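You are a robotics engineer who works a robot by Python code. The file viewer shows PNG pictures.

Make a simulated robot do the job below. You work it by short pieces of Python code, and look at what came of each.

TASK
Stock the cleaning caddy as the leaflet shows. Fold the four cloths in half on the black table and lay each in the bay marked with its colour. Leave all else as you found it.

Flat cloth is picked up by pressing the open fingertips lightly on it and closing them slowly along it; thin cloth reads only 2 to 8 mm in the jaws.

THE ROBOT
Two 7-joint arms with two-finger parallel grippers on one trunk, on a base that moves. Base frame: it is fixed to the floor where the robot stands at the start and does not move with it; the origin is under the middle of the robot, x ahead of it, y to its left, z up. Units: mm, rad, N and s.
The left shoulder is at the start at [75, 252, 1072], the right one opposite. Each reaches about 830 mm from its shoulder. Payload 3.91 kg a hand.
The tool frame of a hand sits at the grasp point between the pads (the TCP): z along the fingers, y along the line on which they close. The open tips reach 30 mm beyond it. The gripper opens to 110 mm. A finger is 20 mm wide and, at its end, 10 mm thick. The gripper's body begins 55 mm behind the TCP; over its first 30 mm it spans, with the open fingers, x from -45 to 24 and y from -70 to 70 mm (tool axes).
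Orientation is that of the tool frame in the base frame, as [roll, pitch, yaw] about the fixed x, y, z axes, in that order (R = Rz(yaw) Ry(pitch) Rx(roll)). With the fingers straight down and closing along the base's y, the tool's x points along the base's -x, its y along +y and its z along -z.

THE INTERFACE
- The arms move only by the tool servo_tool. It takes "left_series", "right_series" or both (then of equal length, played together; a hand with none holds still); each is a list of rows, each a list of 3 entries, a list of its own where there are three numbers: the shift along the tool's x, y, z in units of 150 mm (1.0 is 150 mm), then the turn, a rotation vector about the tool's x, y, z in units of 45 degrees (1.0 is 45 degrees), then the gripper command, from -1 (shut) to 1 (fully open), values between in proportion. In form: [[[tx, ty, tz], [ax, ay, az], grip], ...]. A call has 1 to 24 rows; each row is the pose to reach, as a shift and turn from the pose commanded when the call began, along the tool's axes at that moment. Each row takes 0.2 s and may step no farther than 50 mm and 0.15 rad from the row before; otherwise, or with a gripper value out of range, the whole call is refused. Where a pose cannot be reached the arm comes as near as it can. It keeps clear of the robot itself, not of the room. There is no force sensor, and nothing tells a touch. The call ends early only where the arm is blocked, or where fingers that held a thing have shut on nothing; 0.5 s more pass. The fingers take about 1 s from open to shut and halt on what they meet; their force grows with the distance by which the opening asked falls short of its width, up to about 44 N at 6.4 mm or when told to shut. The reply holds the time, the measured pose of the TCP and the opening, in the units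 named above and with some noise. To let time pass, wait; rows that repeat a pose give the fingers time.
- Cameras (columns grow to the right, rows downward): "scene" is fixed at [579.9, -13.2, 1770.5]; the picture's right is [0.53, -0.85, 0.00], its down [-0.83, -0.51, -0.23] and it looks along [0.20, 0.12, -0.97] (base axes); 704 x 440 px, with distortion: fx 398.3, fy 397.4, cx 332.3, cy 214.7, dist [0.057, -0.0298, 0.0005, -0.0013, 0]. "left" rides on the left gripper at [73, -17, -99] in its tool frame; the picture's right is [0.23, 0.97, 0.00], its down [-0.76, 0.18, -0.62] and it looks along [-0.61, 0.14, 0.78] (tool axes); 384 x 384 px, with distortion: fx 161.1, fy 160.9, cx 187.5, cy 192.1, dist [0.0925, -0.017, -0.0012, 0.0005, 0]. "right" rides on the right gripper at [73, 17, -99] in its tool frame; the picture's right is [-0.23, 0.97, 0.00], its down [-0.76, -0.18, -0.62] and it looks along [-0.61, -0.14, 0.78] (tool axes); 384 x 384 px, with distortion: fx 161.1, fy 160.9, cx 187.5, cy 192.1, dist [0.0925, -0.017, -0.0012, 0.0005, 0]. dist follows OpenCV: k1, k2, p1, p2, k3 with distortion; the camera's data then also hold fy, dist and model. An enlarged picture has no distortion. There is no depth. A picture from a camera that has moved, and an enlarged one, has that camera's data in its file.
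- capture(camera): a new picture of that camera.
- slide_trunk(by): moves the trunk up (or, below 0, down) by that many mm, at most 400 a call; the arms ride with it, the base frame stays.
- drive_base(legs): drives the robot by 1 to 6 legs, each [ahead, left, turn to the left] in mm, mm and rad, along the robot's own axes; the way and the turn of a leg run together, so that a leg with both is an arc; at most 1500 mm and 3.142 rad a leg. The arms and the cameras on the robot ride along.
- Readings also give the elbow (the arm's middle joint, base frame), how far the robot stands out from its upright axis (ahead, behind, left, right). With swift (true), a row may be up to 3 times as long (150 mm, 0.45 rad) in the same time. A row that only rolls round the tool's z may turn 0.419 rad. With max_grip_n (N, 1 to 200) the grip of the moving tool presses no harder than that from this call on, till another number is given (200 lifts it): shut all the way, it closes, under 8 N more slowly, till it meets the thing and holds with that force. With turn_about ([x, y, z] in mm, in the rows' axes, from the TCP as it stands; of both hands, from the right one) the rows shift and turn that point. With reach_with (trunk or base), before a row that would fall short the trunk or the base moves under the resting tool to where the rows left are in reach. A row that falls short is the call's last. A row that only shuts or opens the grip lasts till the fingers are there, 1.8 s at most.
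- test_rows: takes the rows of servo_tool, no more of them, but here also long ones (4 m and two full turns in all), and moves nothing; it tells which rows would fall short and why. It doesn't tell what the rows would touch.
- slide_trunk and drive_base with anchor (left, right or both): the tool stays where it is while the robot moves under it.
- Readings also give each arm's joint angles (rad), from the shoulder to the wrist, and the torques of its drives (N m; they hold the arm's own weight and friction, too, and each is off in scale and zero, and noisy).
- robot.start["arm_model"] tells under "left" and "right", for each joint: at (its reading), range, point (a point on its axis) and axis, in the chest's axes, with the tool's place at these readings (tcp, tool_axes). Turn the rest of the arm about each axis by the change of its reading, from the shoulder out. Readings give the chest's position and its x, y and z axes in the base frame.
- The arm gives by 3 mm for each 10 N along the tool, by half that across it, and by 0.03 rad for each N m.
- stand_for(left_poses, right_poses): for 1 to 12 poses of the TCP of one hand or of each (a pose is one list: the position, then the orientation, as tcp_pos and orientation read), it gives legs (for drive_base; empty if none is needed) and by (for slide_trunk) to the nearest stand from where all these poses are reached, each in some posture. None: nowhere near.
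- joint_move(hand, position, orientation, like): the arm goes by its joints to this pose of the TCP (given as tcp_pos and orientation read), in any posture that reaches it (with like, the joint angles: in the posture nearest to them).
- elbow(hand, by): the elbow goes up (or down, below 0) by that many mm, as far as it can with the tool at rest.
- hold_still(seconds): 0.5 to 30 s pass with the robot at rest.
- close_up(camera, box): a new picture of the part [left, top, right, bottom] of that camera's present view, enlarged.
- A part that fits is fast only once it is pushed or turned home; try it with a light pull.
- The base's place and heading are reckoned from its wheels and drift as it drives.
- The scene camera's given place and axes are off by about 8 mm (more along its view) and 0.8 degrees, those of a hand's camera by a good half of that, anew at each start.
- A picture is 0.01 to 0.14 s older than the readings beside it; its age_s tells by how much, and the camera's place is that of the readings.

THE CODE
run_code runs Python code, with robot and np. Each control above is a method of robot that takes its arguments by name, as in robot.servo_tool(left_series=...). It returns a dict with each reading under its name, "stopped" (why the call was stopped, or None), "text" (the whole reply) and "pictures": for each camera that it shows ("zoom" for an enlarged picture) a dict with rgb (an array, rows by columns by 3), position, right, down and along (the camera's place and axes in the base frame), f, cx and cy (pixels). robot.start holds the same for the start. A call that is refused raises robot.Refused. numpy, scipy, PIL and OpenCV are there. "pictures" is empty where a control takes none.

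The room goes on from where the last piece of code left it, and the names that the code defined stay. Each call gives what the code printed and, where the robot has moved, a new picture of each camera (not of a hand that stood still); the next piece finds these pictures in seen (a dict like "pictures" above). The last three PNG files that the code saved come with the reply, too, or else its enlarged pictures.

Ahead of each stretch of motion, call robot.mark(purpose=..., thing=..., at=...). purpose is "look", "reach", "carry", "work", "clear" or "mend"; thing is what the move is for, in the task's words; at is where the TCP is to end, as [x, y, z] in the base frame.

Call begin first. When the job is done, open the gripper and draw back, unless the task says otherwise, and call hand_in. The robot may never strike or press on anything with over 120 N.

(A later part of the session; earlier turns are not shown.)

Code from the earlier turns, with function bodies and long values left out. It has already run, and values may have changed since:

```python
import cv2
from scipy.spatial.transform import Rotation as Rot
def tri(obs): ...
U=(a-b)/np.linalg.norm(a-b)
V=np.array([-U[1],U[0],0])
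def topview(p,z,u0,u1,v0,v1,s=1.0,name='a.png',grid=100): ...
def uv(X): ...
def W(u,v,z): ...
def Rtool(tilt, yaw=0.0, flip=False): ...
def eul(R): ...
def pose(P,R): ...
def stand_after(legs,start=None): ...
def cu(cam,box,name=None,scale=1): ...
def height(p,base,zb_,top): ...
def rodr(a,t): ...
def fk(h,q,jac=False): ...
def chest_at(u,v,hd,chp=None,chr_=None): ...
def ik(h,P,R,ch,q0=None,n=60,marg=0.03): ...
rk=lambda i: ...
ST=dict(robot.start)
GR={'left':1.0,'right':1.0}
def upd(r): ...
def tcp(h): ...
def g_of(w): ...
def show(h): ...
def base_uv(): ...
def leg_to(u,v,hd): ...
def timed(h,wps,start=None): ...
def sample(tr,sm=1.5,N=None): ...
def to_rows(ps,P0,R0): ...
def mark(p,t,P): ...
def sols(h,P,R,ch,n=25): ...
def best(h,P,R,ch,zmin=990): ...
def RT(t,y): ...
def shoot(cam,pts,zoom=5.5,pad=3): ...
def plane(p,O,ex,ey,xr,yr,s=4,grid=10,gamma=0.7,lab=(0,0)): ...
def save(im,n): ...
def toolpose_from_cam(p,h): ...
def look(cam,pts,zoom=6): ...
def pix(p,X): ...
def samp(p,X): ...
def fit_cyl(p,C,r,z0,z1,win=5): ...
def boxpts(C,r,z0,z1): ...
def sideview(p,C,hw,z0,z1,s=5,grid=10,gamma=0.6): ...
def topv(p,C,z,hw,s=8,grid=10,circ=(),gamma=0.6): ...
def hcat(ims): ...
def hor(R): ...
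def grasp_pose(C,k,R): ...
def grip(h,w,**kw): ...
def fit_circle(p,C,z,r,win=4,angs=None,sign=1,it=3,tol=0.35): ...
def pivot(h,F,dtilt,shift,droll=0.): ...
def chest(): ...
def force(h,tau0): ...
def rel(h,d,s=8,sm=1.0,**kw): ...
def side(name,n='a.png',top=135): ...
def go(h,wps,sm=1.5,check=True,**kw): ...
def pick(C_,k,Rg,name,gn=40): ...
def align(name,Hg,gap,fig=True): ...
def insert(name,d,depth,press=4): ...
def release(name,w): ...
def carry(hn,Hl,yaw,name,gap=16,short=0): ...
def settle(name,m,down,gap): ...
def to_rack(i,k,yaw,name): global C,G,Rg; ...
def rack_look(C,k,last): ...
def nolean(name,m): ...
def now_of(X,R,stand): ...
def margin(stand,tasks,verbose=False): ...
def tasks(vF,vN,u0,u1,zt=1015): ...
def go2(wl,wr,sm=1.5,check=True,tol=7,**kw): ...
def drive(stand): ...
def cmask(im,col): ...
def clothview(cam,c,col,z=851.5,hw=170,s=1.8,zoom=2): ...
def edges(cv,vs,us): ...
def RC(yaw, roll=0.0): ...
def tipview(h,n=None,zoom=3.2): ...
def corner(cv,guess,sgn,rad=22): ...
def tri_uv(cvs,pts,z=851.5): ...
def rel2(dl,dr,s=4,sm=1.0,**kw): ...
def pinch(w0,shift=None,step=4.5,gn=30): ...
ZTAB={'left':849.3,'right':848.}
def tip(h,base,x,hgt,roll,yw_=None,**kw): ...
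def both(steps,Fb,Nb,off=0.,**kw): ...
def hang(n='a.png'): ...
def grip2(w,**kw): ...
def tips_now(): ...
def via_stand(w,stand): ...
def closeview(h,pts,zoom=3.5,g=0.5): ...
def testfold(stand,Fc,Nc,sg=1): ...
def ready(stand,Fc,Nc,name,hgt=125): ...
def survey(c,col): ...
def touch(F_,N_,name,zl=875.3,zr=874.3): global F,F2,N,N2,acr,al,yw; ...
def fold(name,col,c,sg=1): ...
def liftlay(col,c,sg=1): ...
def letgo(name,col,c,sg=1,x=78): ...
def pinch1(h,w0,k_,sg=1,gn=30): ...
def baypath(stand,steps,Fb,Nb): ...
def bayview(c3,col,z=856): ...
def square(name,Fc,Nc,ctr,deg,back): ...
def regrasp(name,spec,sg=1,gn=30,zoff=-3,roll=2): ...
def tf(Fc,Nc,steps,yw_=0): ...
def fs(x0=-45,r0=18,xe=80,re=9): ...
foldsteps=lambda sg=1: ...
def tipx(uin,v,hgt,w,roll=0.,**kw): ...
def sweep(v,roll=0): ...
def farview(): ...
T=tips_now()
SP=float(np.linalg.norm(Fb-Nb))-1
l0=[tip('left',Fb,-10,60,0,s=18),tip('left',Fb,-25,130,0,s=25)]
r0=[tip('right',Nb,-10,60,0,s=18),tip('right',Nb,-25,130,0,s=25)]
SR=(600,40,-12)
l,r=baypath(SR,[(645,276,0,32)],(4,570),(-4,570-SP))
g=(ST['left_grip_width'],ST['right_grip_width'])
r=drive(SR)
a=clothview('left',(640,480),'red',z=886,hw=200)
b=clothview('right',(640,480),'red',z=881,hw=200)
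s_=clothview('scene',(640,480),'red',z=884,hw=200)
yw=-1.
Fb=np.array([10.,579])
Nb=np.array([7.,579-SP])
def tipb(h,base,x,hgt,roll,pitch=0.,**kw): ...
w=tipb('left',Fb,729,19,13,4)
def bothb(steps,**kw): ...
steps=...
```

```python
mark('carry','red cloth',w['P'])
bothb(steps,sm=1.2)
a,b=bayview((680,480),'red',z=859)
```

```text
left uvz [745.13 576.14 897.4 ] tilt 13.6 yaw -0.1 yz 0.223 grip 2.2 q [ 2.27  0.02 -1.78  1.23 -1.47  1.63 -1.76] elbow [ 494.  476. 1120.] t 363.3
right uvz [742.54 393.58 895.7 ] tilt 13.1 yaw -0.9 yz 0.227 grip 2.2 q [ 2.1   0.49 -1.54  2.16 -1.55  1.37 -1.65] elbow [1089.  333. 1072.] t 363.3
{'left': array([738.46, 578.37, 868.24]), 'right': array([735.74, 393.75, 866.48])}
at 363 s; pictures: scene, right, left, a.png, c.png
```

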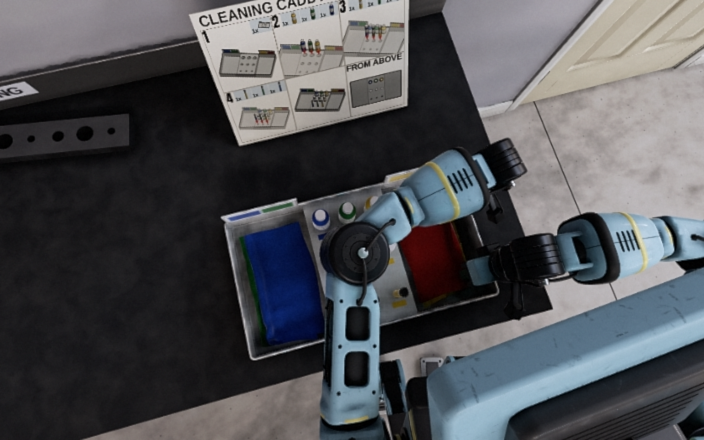

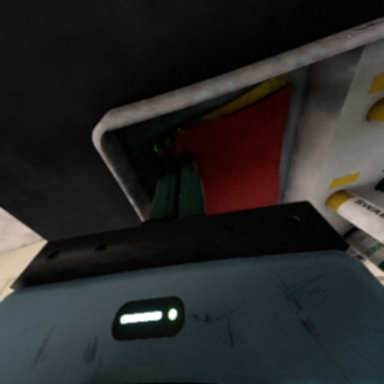

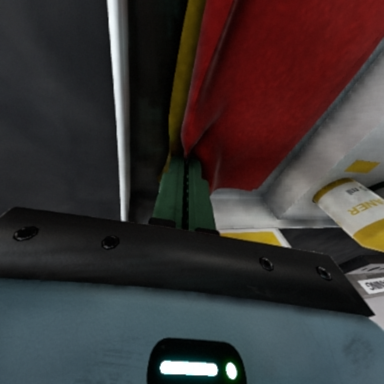

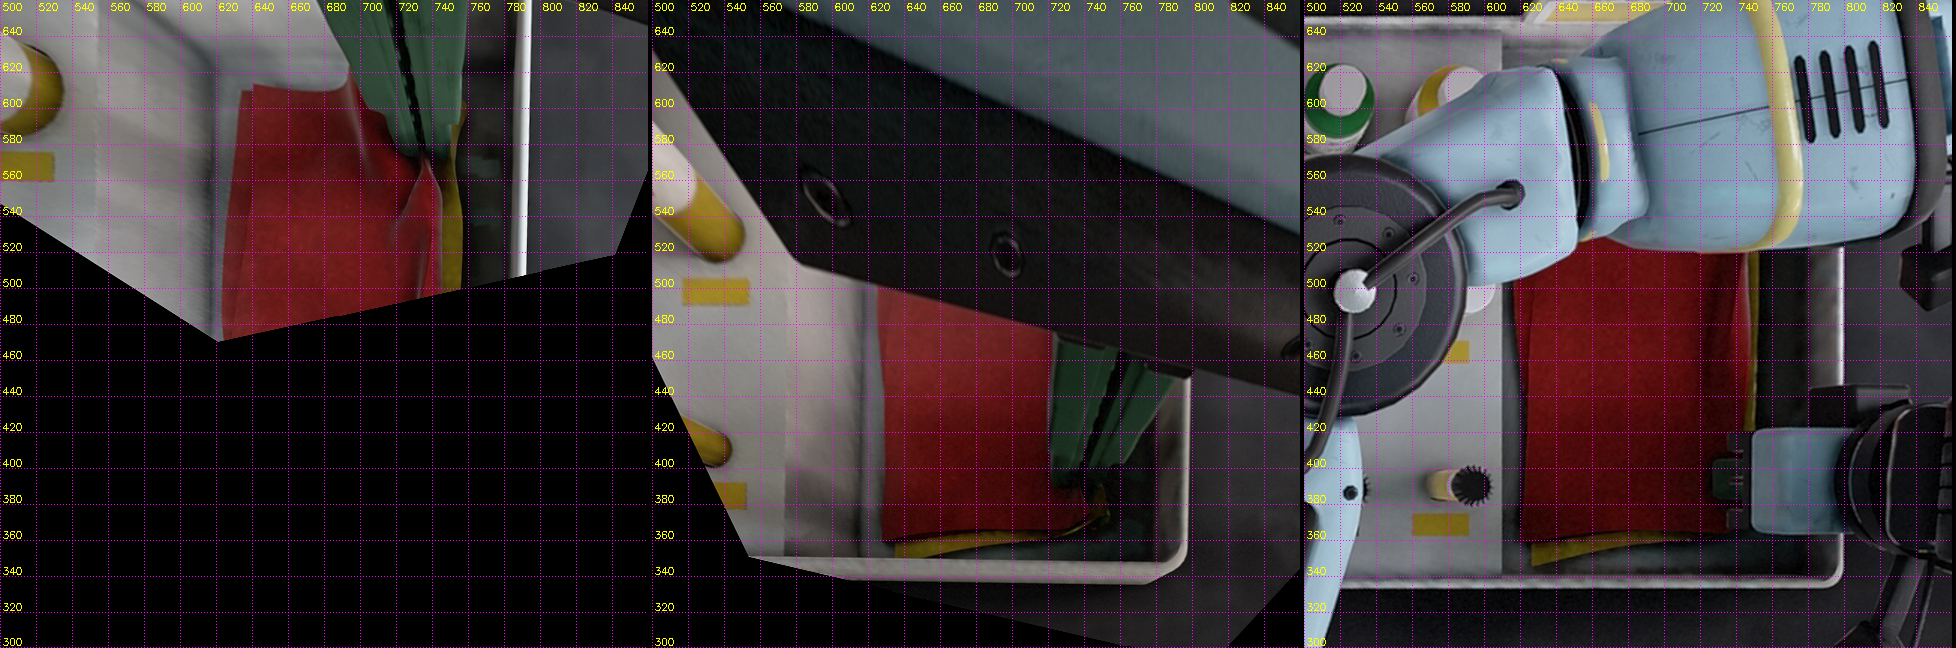

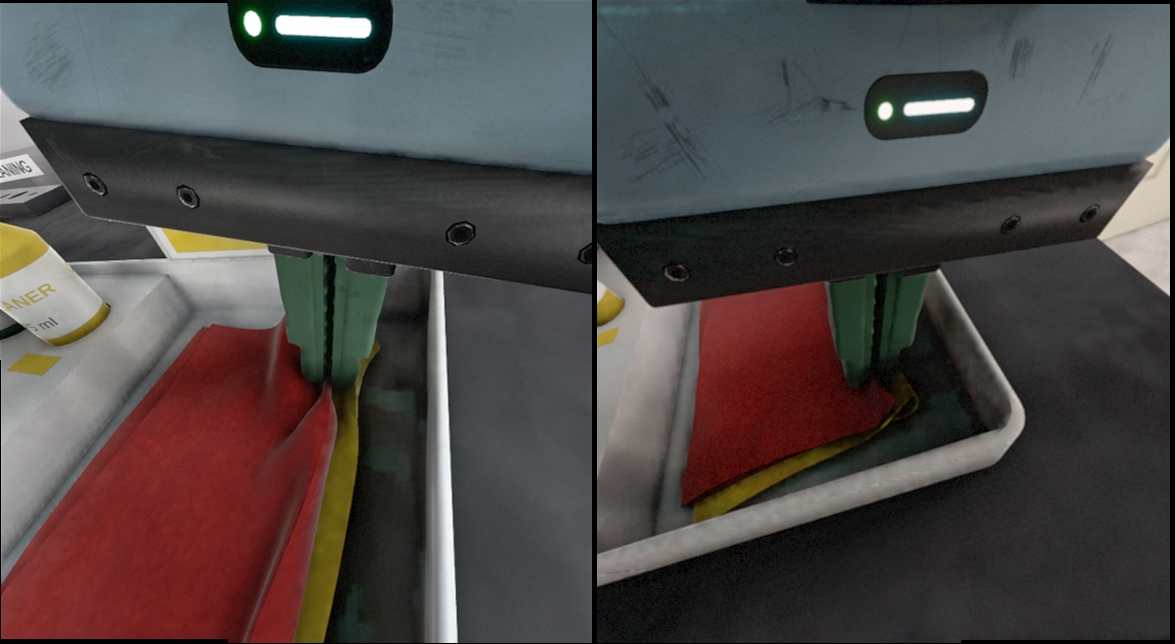

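```python
mark('clear','red cloth',tipb('left',Fb,738,72,6,4)['P'])
ser={}
for h in('left','right'):
    P,R=tcp(h);d=W(4,0,0);ser[h+'_series']=[[[float(x) for x in R.T@d/150],[0,0,0],g_of(22)]]*3;GR[h]=g_of(22)
upd(robot.servo_tool(**ser));show('left');show('right')
bothb([(735,34,12,8),(738,72,6,18)],sm=1.0)
a,b=bayview((680,480),'red',z=859)
```

```text
left uvz [749.09 576.06 897.3 ] tilt 13.6 yaw -0.1 yz 0.224 grip 22.0 q [ 2.27  0.01 -1.78  1.22 -1.47  1.64 -1.77] elbow [ 498.  475. 1120.] t 364.1
right uvz [745.8  393.94 895.7 ] tilt 13.1 yaw -0.9 yz 0.227 grip 22.3 q [ 2.1   0.5  -1.54  2.17 -1.55  1.37 -1.66] elbow [1091.  331. 1072.] t 364.1
left uvz [750.91 575.31 951.5 ] tilt 7.1 yaw -0.6 yz 0.102 grip 22.0 q [ 2.33  0.08 -1.69  1.28 -1.43  1.62 -1.77] elbow [ 474.  477. 1144.] t 365.6
right uvz [747.98 393.26 950.3 ] tilt 5.9 yaw -1.0 yz 0.103 grip 22.3 q [ 2.23  0.43 -1.48  2.12 -1.41  1.53 -1.62] elbow [1070.  342. 1114.] t 365.6
{'left': array([747.88, 577.46, 921.73]), 'right': array([744.88, 393.37, 920.46])}
at 366 s; pictures: scene, right, left, a.png, c.png
```

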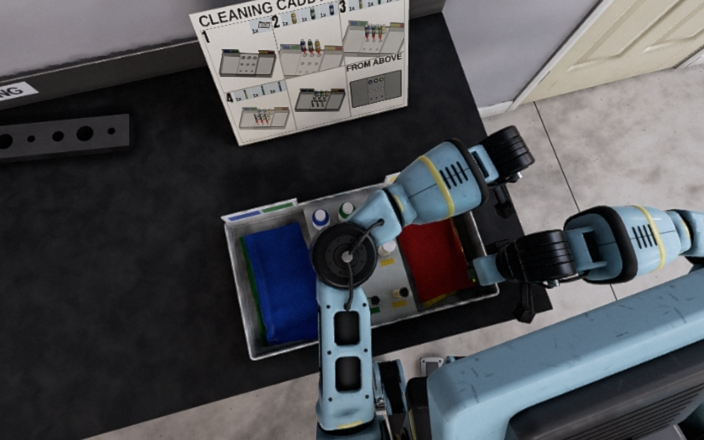

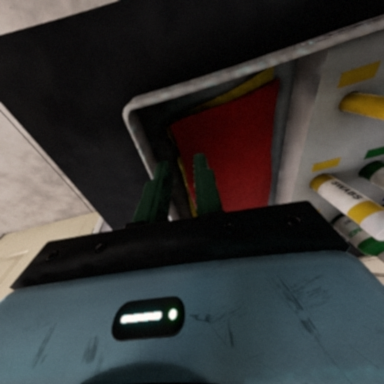

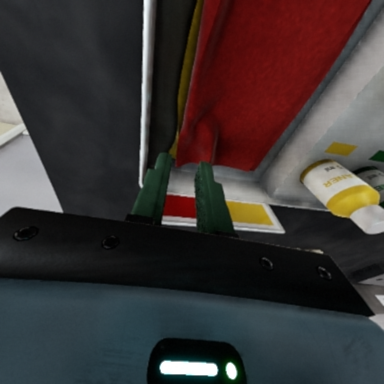

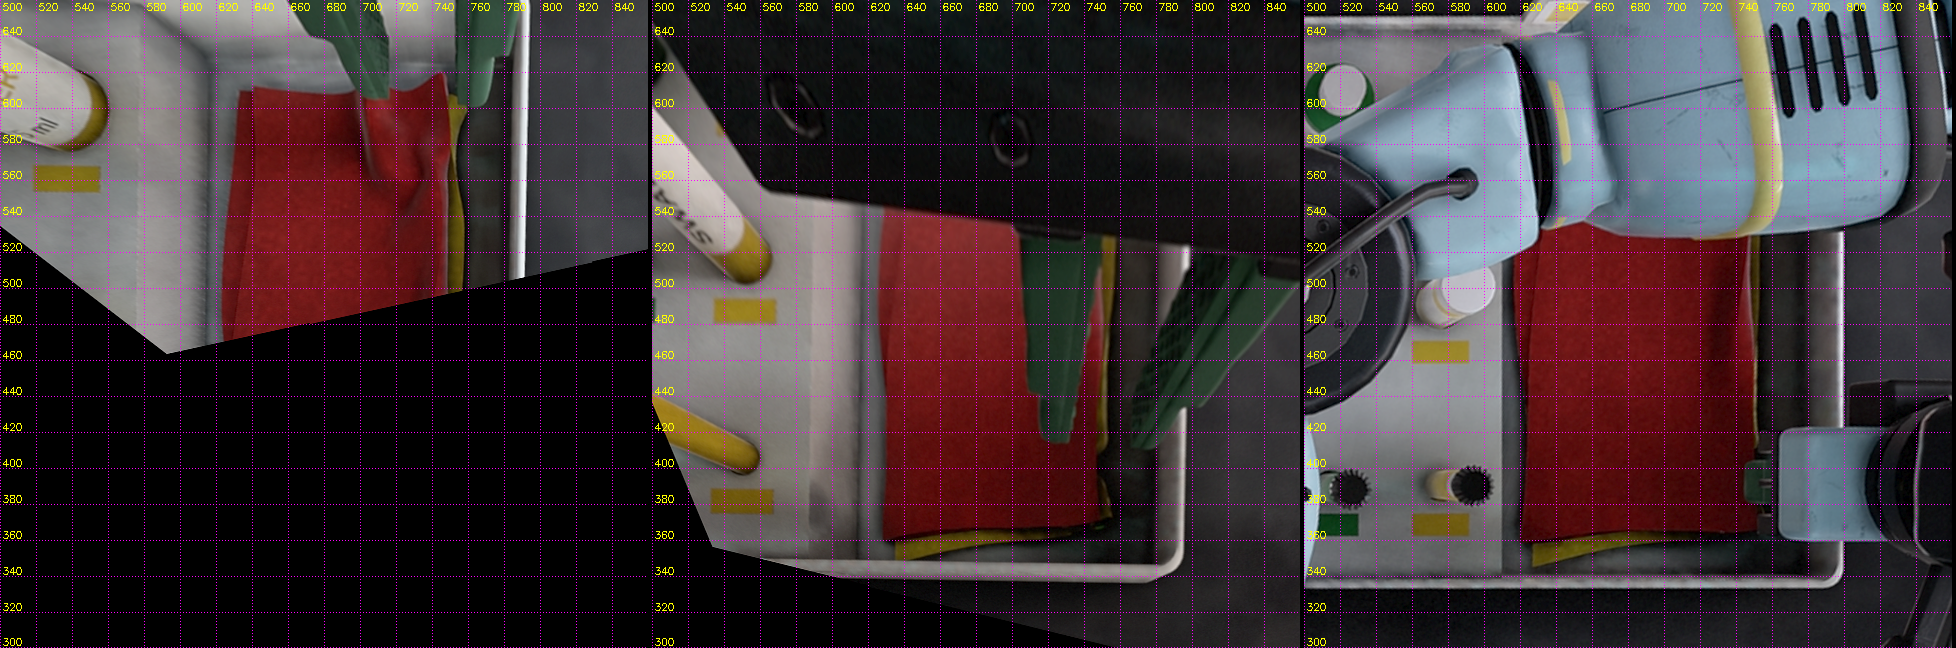

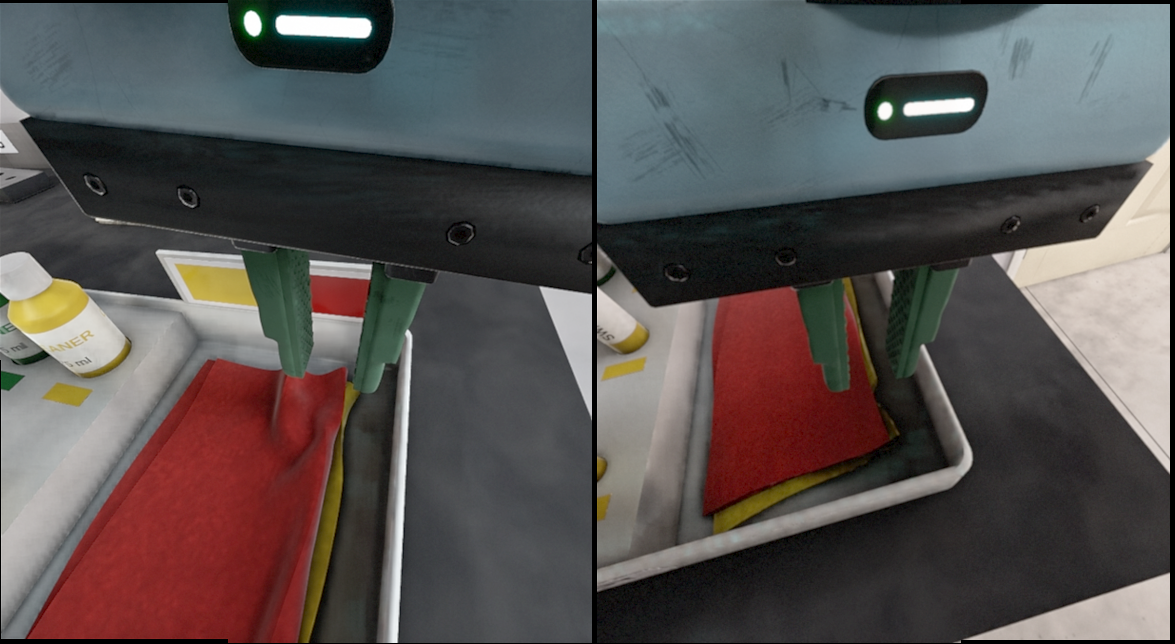

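```python
yw=0.
def tp(h,u,v,hgt,yw_=0,**kw): return tip(h,np.array([u,v],float),0,hgt,0,yw_=yw_,**kw)
l=[tp('left',742,565,150,s=30),tp('left',690,510,225,s=40,w=70),tp('left',500,285,225,-10,s=45,w=110)]
r=[tp('right',750,385,150,s=30),tp('right',790,340,215,s=30,w=70),tp('right',860,230,215,-10,s=25,w=110)]
go2(l,r,test=True)
```

```text
14 rows; left hand would fall short: row 13, 14 (row 13: the arm would meet the robot's body; short by 16.0 mm and 0.017 rad; no clear posture reaches the last pose from here; it does with the base -71.0 mm ahead and 71.0 to the left; it does with the tool turned by [-0.314, 0.419, 0.0] rad about the base axes; with reach_with the robot looks for a place from which the rows are in reach)
right hand would fall short: row 9, 10, 11, 12, 13, 14 (row 9: the arm would meet the robot's body; short by 19.0 mm and 0.017 rad; another posture of the arm reaches the last pose; with reach_with the robot looks for a place from which the rows are in reach)
at 366 s; pictures: scene
```

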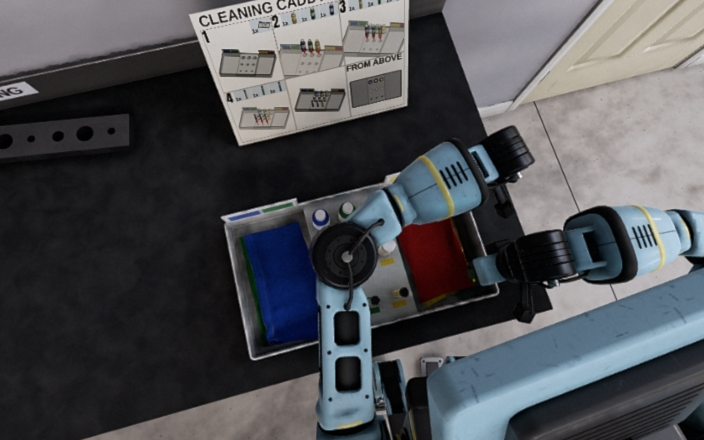

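```python
l=[tp('left',744,570,150,s=32),tp('left',725,545,215,s=32,w=110)]
r=[tp('right',748,392,150,s=32),tp('right',790,385,215,s=32,w=110)]
mark('clear','red cloth',l[-1]['P'])
go2(l,r)
bu,bv,bh=base_uv()
mark('clear','cleaning caddy',l[-1]['P']+W(0,-280,0))
drive((bu,bv-280,bh))
p=shoot('scene',[W(u,v,z) for u in(220,810) for v in(320,660) for z in(850,1000)],zoom=4)
im=(255*(p['rgb']/255.)**0.8).astype(np.uint8);print(im.shape);save(im,'a.png')
save(plane(p,W(515,490,858),U,V,(-310,310),(-190,190),s=2.2,grid=0,gamma=0.75),'b.png')
print(tips_now())
```

```text
left uvz [ 726.38  545.85 1094.  ] tilt 0.1 yaw -0.1 yz 0.002 grip 109.7 q [ 2.51  0.17 -1.5   1.3  -1.22  1.8  -1.76] elbow [ 440.  463. 1206.] t 367.5
right uvz [ 791.12  386.26 1092.9 ] tilt 0.2 yaw -0.1 yz 0.002 grip 110.0 q [ 2.51  0.47 -1.34  1.97 -1.07  1.79 -1.74] elbow [1079.  310. 1202.] t 367.5
base [ 642.13 -250.52  -11.09] None
left uvz [ 724.64  262.83 1094.8 ] tilt 0.1 yaw 0.4 yz 0.002 grip 109.7 q [ 2.51  0.17 -1.5   1.3  -1.22  1.8  -1.76] elbow [ 439.  178. 1206.] t 369.8
right uvz [ 789.87  103.31 1093.  ] tilt 0.2 yaw 0.4 yz -0.000 grip 110.0 q [ 2.51  0.47 -1.34  1.97 -1.07  1.79 -1.74] elbow [1079.   31. 1202.] t 369.8
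(1003, 1383, 3)
{'left': array([ 724.59,  262.77, 1064.8 ]), 'right': array([ 789.88,  103.22, 1063.  ])}
at 370 s; pictures: scene, right, left, a.png, b.png
```

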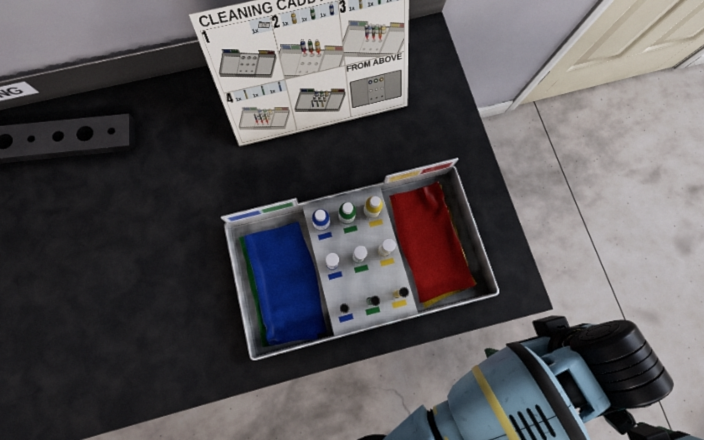

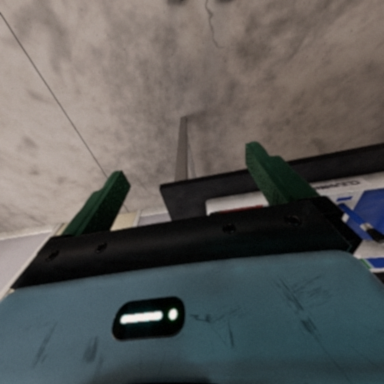

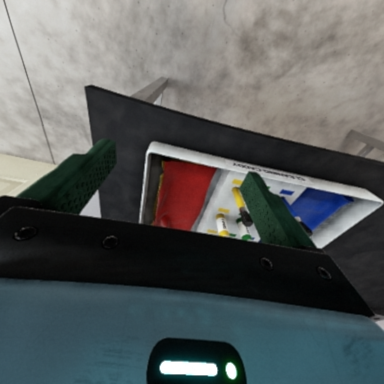

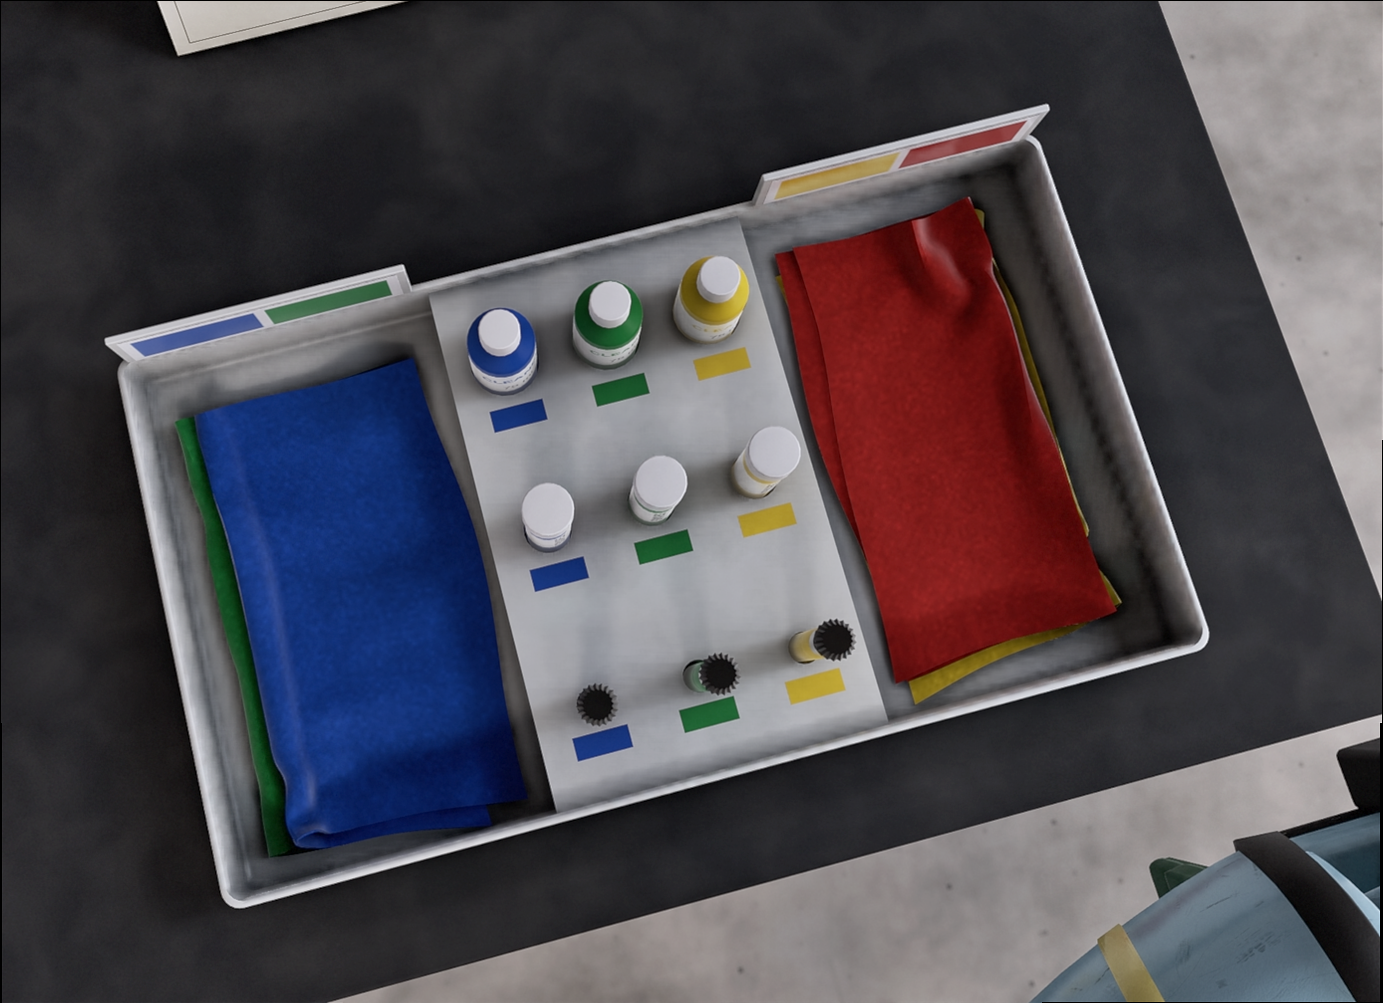

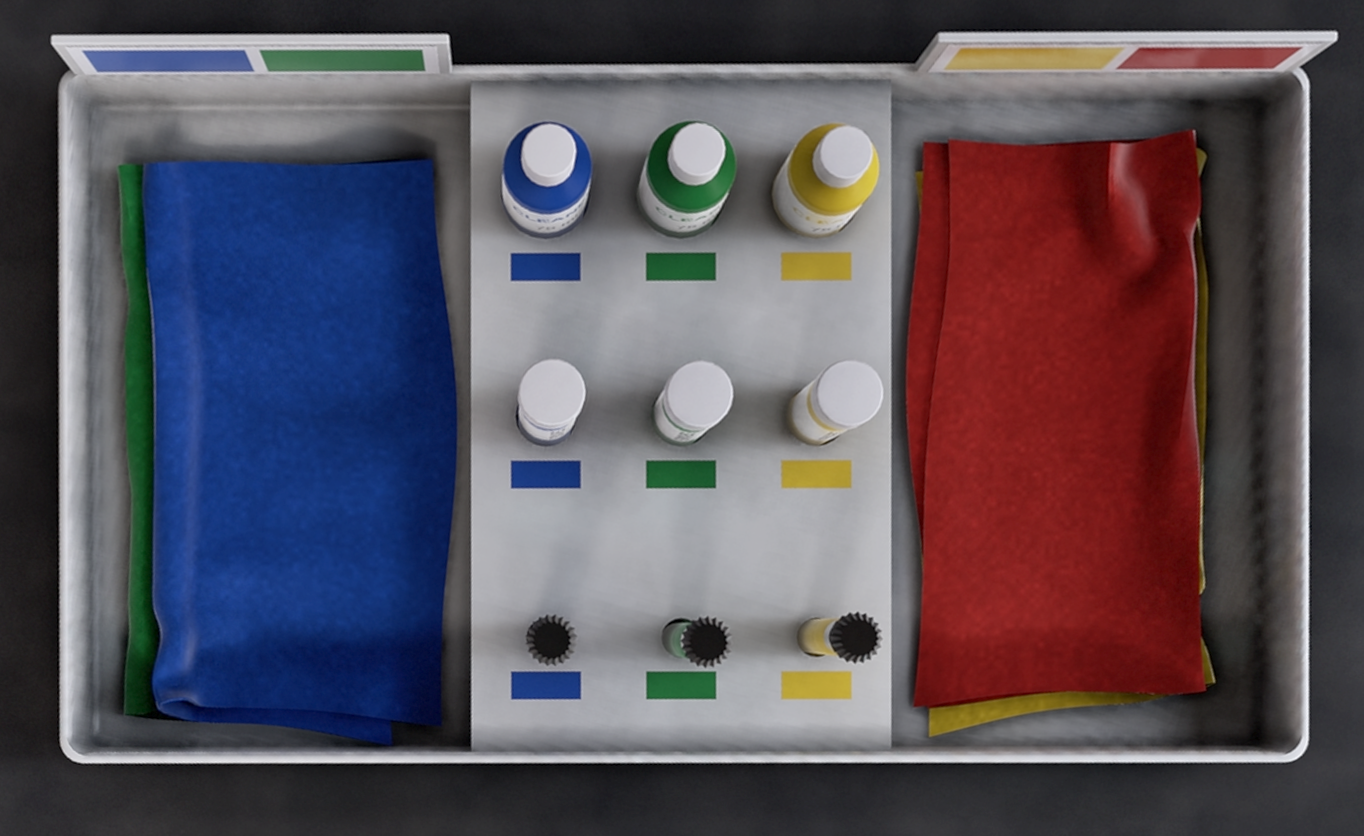

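```python
p=shoot('scene',[W(u,v,z) for u in(240,430) for v in(330,630) for z in(850,880)],zoom=6)
def enh(im): 
    g=im.astype(np.float32).max(2);g=cv2.GaussianBlur(g,(0,0),1.0);bg=cv2.GaussianBlur(g,(0,0),14)
    return np.repeat(np.clip(128+(g-bg)/(bg+12)*420,0,255).astype(np.uint8)[...,None],3,2)
A=plane(p,W(335,480,858),U,V,(-100,100),(-150,150),s=3.2,grid=20,gamma=0.55,lab=(335,480))
B=plane(p,W(335,480,858),U,V,(-100,100),(-150,150),s=3.2,grid=0,gamma=1)
save(hcat([A,enh(B)]),'a.png')
p=shoot('left',[W(u,v,z) for u in(240,430) for v in(330,630) for z in(850,880)],zoom=5)
save((255*(p['rgb'][::-1,::-1]/255.)**0.7).astype(np.uint8),'b.png')
```

```text
at 370 s; pictures: a.png, b.png
```

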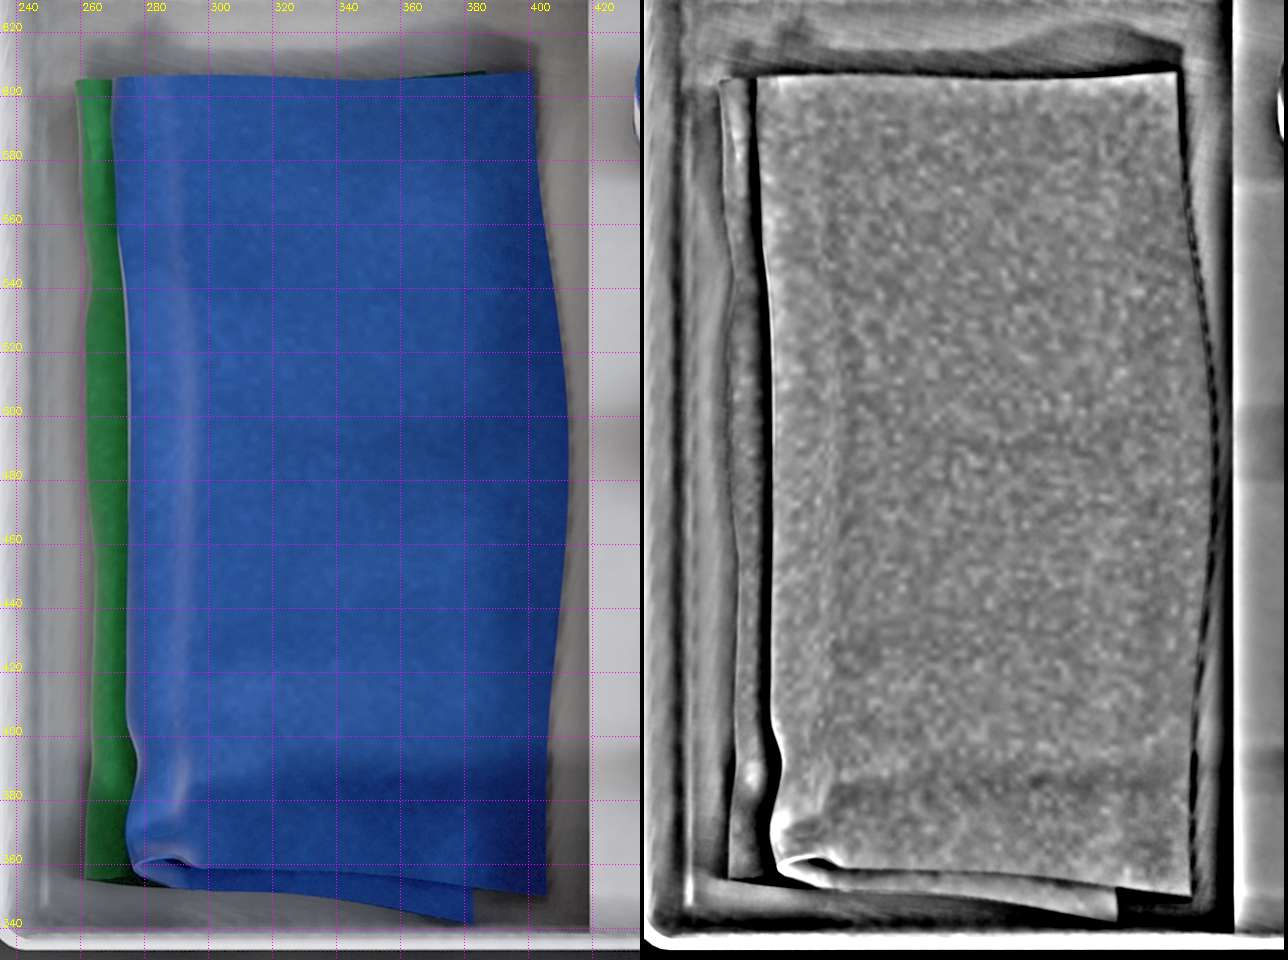

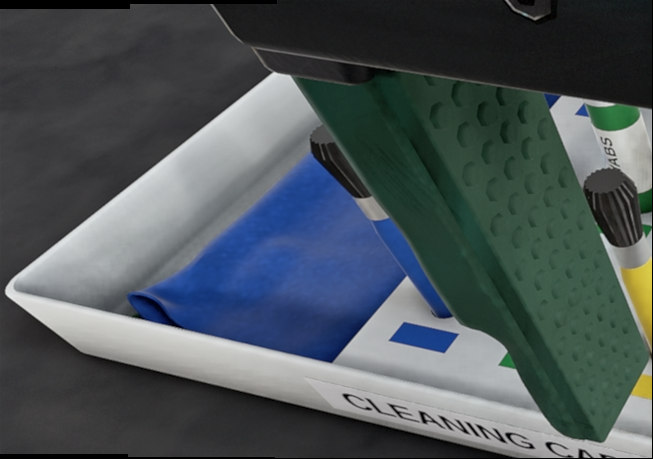

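```python
P0blue=shoot('scene',[W(u,v,z) for u in(240,430) for v in(330,630) for z in(850,880)],zoom=6)
SL=(290,50,-11);yw=0.;acr=np.array([1.,0])
l,r=baypath(SL,[(335,200,0,30)],(4,568),(4,397))
l[0]['w']=r[0]['w']=20
r[0]=via_stand(tip('right',np.array([339.,388]),0,200,0,yw_=0,s=30,w=20),SL)
print(uv(l[0]['P']),uv(r[0]['P']))
mark('mend','blue cloth',W(339,568,886))
go2(l,r)
drive(SL)
a=clothview('left',(400,480),'blue',z=886,hw=200);b=clothview('right',(400,480),'blue',z=881,hw=200)
save(hcat([a['im'],b['im']]),'a.png');print(tips_now())
```

```text
[ 691.94  267.4  1079.3 ] [ 691.66   87.4  1078.  ]
left uvz [ 691.65  267.92 1078.5 ] tilt 0.1 yaw 0.0 yz -0.001 grip 67.6 q [ 2.48  0.28 -1.51  1.42 -1.24  1.78 -1.76] elbow [ 403.  183. 1196.] t 371.2
right uvz [ 691.79   87.7  1078.1 ] tilt 0.3 yaw -0.1 yz -0.004 grip 67.9 q [ 2.54  0.2  -1.37  1.89 -1.08  1.69 -1.56] elbow [ 994.   64. 1218.] t 371.2
base [289.75  55.97 -11.15] None
left uvz [ 343.66  568.23 1078.8 ] tilt 0.1 yaw -0.1 yz 0.002 grip 19.5 q [ 2.48  0.28 -1.51  1.42 -1.24  1.78 -1.76] elbow [  55.  485. 1196.] t 375.4
right uvz [ 343.54  388.59 1078.  ] tilt 0.1 yaw -0.2 yz 0.002 grip 20.1 q [ 2.54  0.2  -1.37  1.9  -1.09  1.69 -1.56] elbow [ 646.  365. 1218.] t 375.4
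{'left': array([ 343.61,  568.23, 1048.8 ]), 'right': array([ 343.49,  388.59, 1048.  ])}
at 375 s; pictures: scene, right, left, a.png
```

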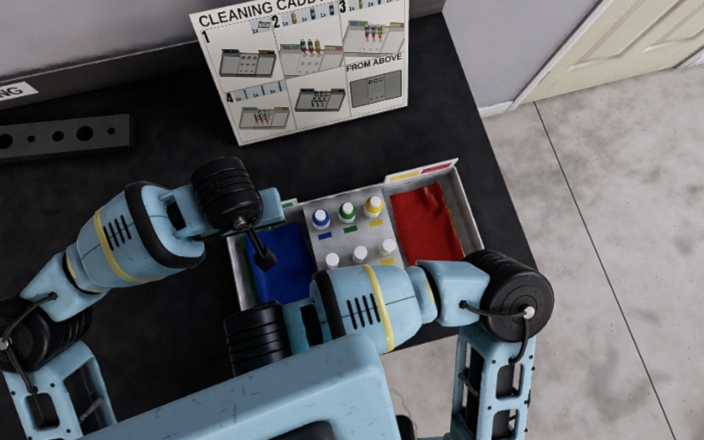

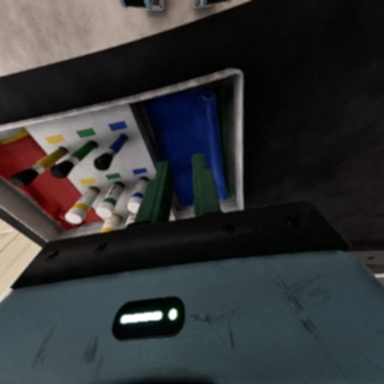

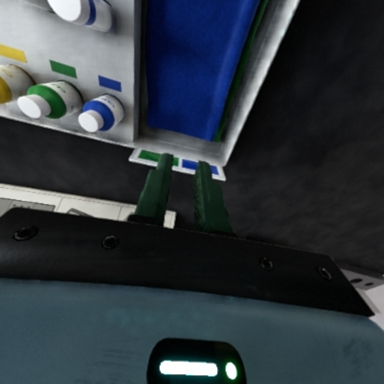

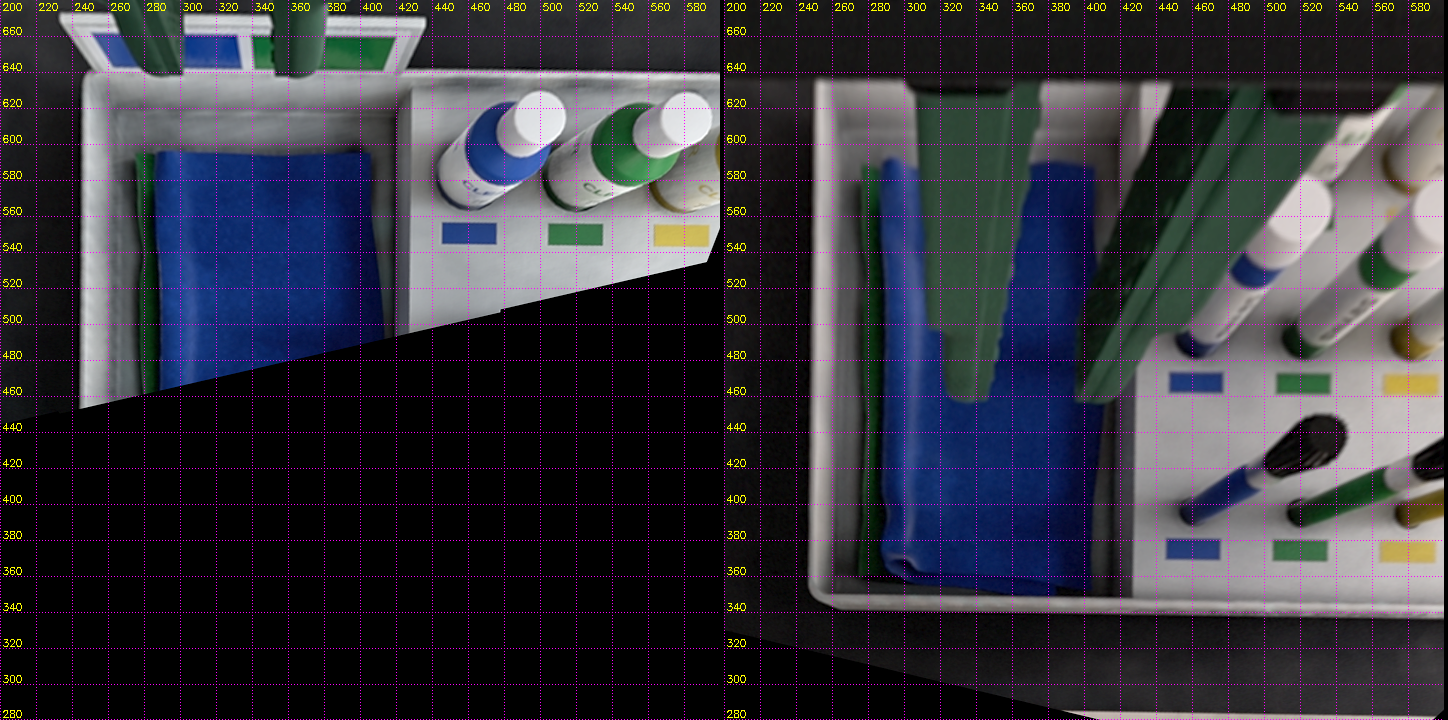

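```python
Fm=np.array([342.,567]);Nm=np.array([342.,389])
def mv(steps,**kw):
    # steps: (dF, dN, hgtL, hgtR, yaw, extra)
    return go2([tip('left',Fm+np.array(a),0,hl,0,yw_=y,**k) for a,b,hl,hr,y,k in steps],[tip('right',Nm+np.array(b),0,hr,0,yw_=y,**k) for a,b,hl,hr,y,k in steps],**kw)
Z=(0,0)
mv([(Z,Z,30,30,0,dict(s=35)),(Z,Z,14,14,0,dict(s=12)),(Z,Z,5,5,0,dict(s=5))],sm=1.0)
T=tips_now();print({h:(T[h],round(T[h][2]-ZTAB[h],1)) for h in T})
def bv():
    a=clothview('left',(345,530),'blue',z=859,hw=105,s=3);b=clothview('right',(345,430),'blue',z=856,hw=105,s=3,zoom=3)
    im=[(255*(x['im']/255.)**0.7).astype(np.uint8) for x in(a,b)]
    save(hcat(im),'a.png');hang('c.png');return im
im0=bv()
```

```text
left uvz [341.24 567.72 885.8 ] tilt 0.1 yaw -0.2 yz -0.002 grip 19.5 q [ 2.2   0.33 -1.69  1.61 -1.5   1.48 -1.68] elbow [  40.  506. 1101.] t 377.6
right uvz [341.36 389.13 884.7 ] tilt 0.1 yaw -0.1 yz 0.002 grip 20.1 q [ 2.25  0.18 -1.7   2.08 -1.5   1.42 -1.46] elbow [ 647.  394. 1118.] t 377.6
{'left': (array([341.29, 567.72, 855.8 ]), np.float64(6.5)), 'right': (array([341.31, 389.07, 854.7 ]), np.float64(6.7))}
at 378 s; pictures: scene, right, left, a.png, c.png
```

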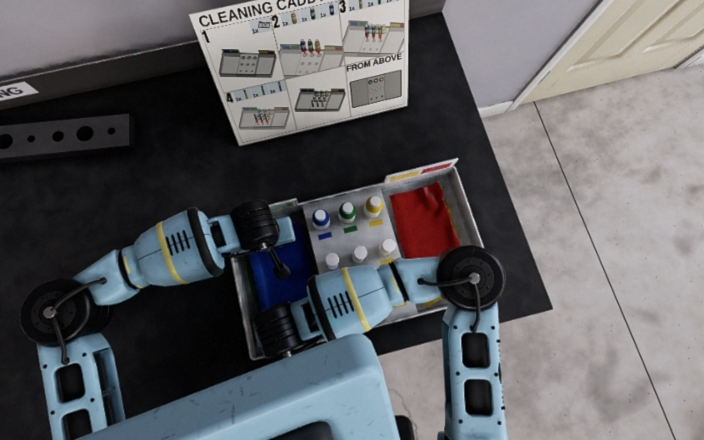

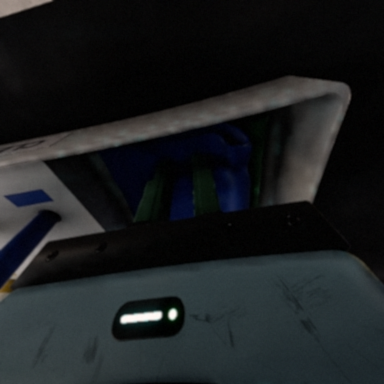

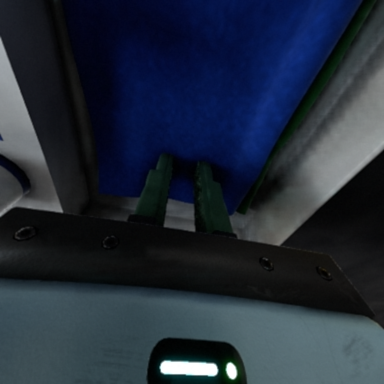

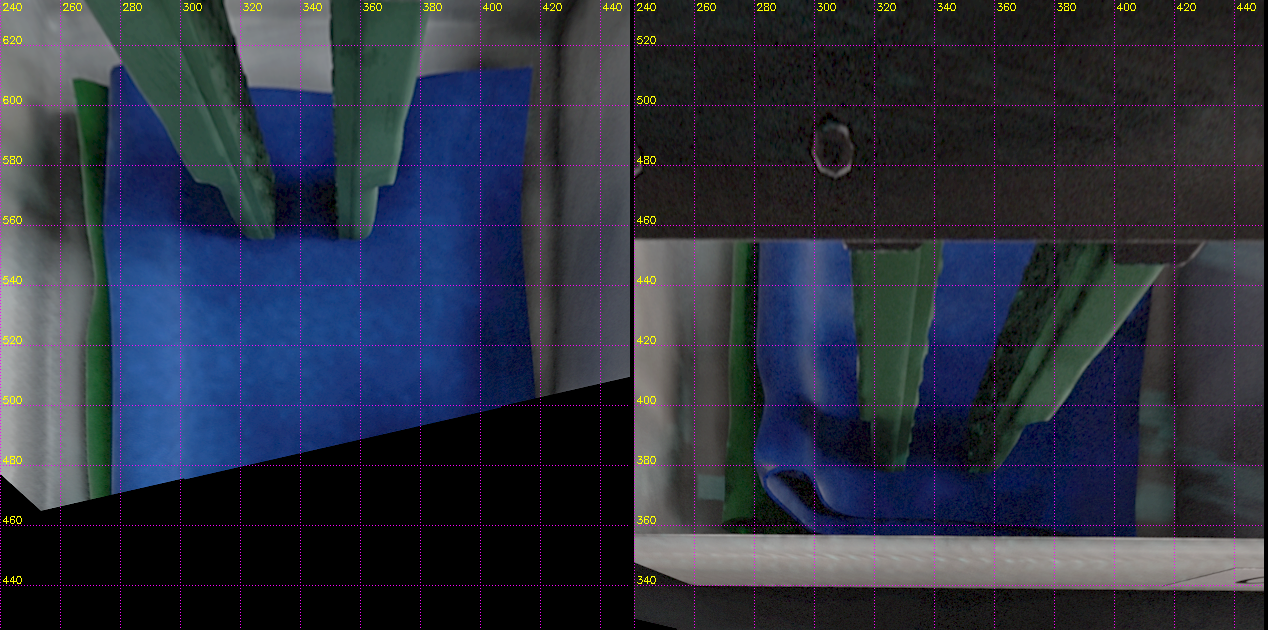

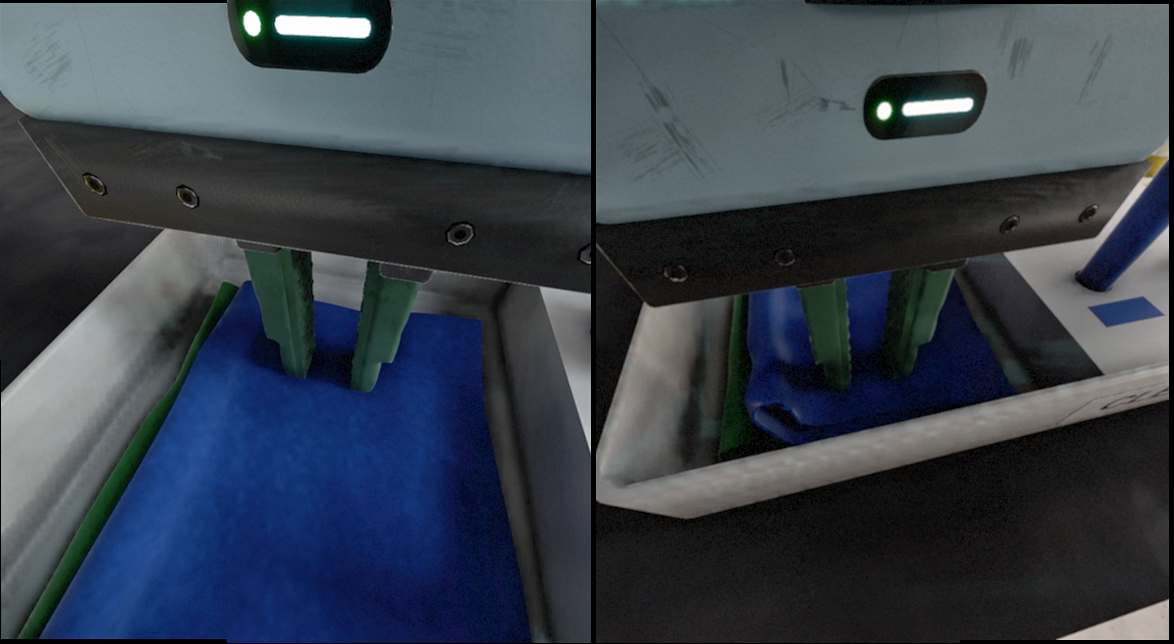

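```python
mark('mend','blue cloth',W(328,563,886))
mv([((-7,-2),(-9,-2.5),5.2,5.4,-0.5,dict(T=3))],sm=1.0)
T=tips_now();print({h:(T[h],round(T[h][2]-ZTAB[h],1)) for h in T})
im1=bv()
p=shoot('scene',[W(u,v,z) for u in(240,430) for v in(330,630) for z in(850,880)],zoom=6)
save(plane(p,W(335,480,858),U,V,(-100,100),(-150,150),s=3.2,grid=20,gamma=0.55,lab=(335,480)),'b.png')
```

```text
left uvz [336.59 564.91 885.2 ] tilt 0.3 yaw -0.3 yz -0.006 grip 19.5 q [ 2.2   0.35 -1.69  1.64 -1.5   1.48 -1.67] elbow [  33.  506. 1101.] t 378.9
right uvz [333.46 386.96 884.7 ] tilt 0.2 yaw -0.5 yz -0.004 grip 20.1 q [ 2.25  0.16 -1.69  2.06 -1.5   1.42 -1.43] elbow [ 637.  398. 1118.] t 378.9
{'left': (array([336.76, 564.97, 855.2 ]), np.float64(5.9)), 'right': (array([333.57, 386.96, 854.7 ]), np.float64(6.7))}
at 379 s; pictures: scene, right, left, a.png, c.png, b.png
```

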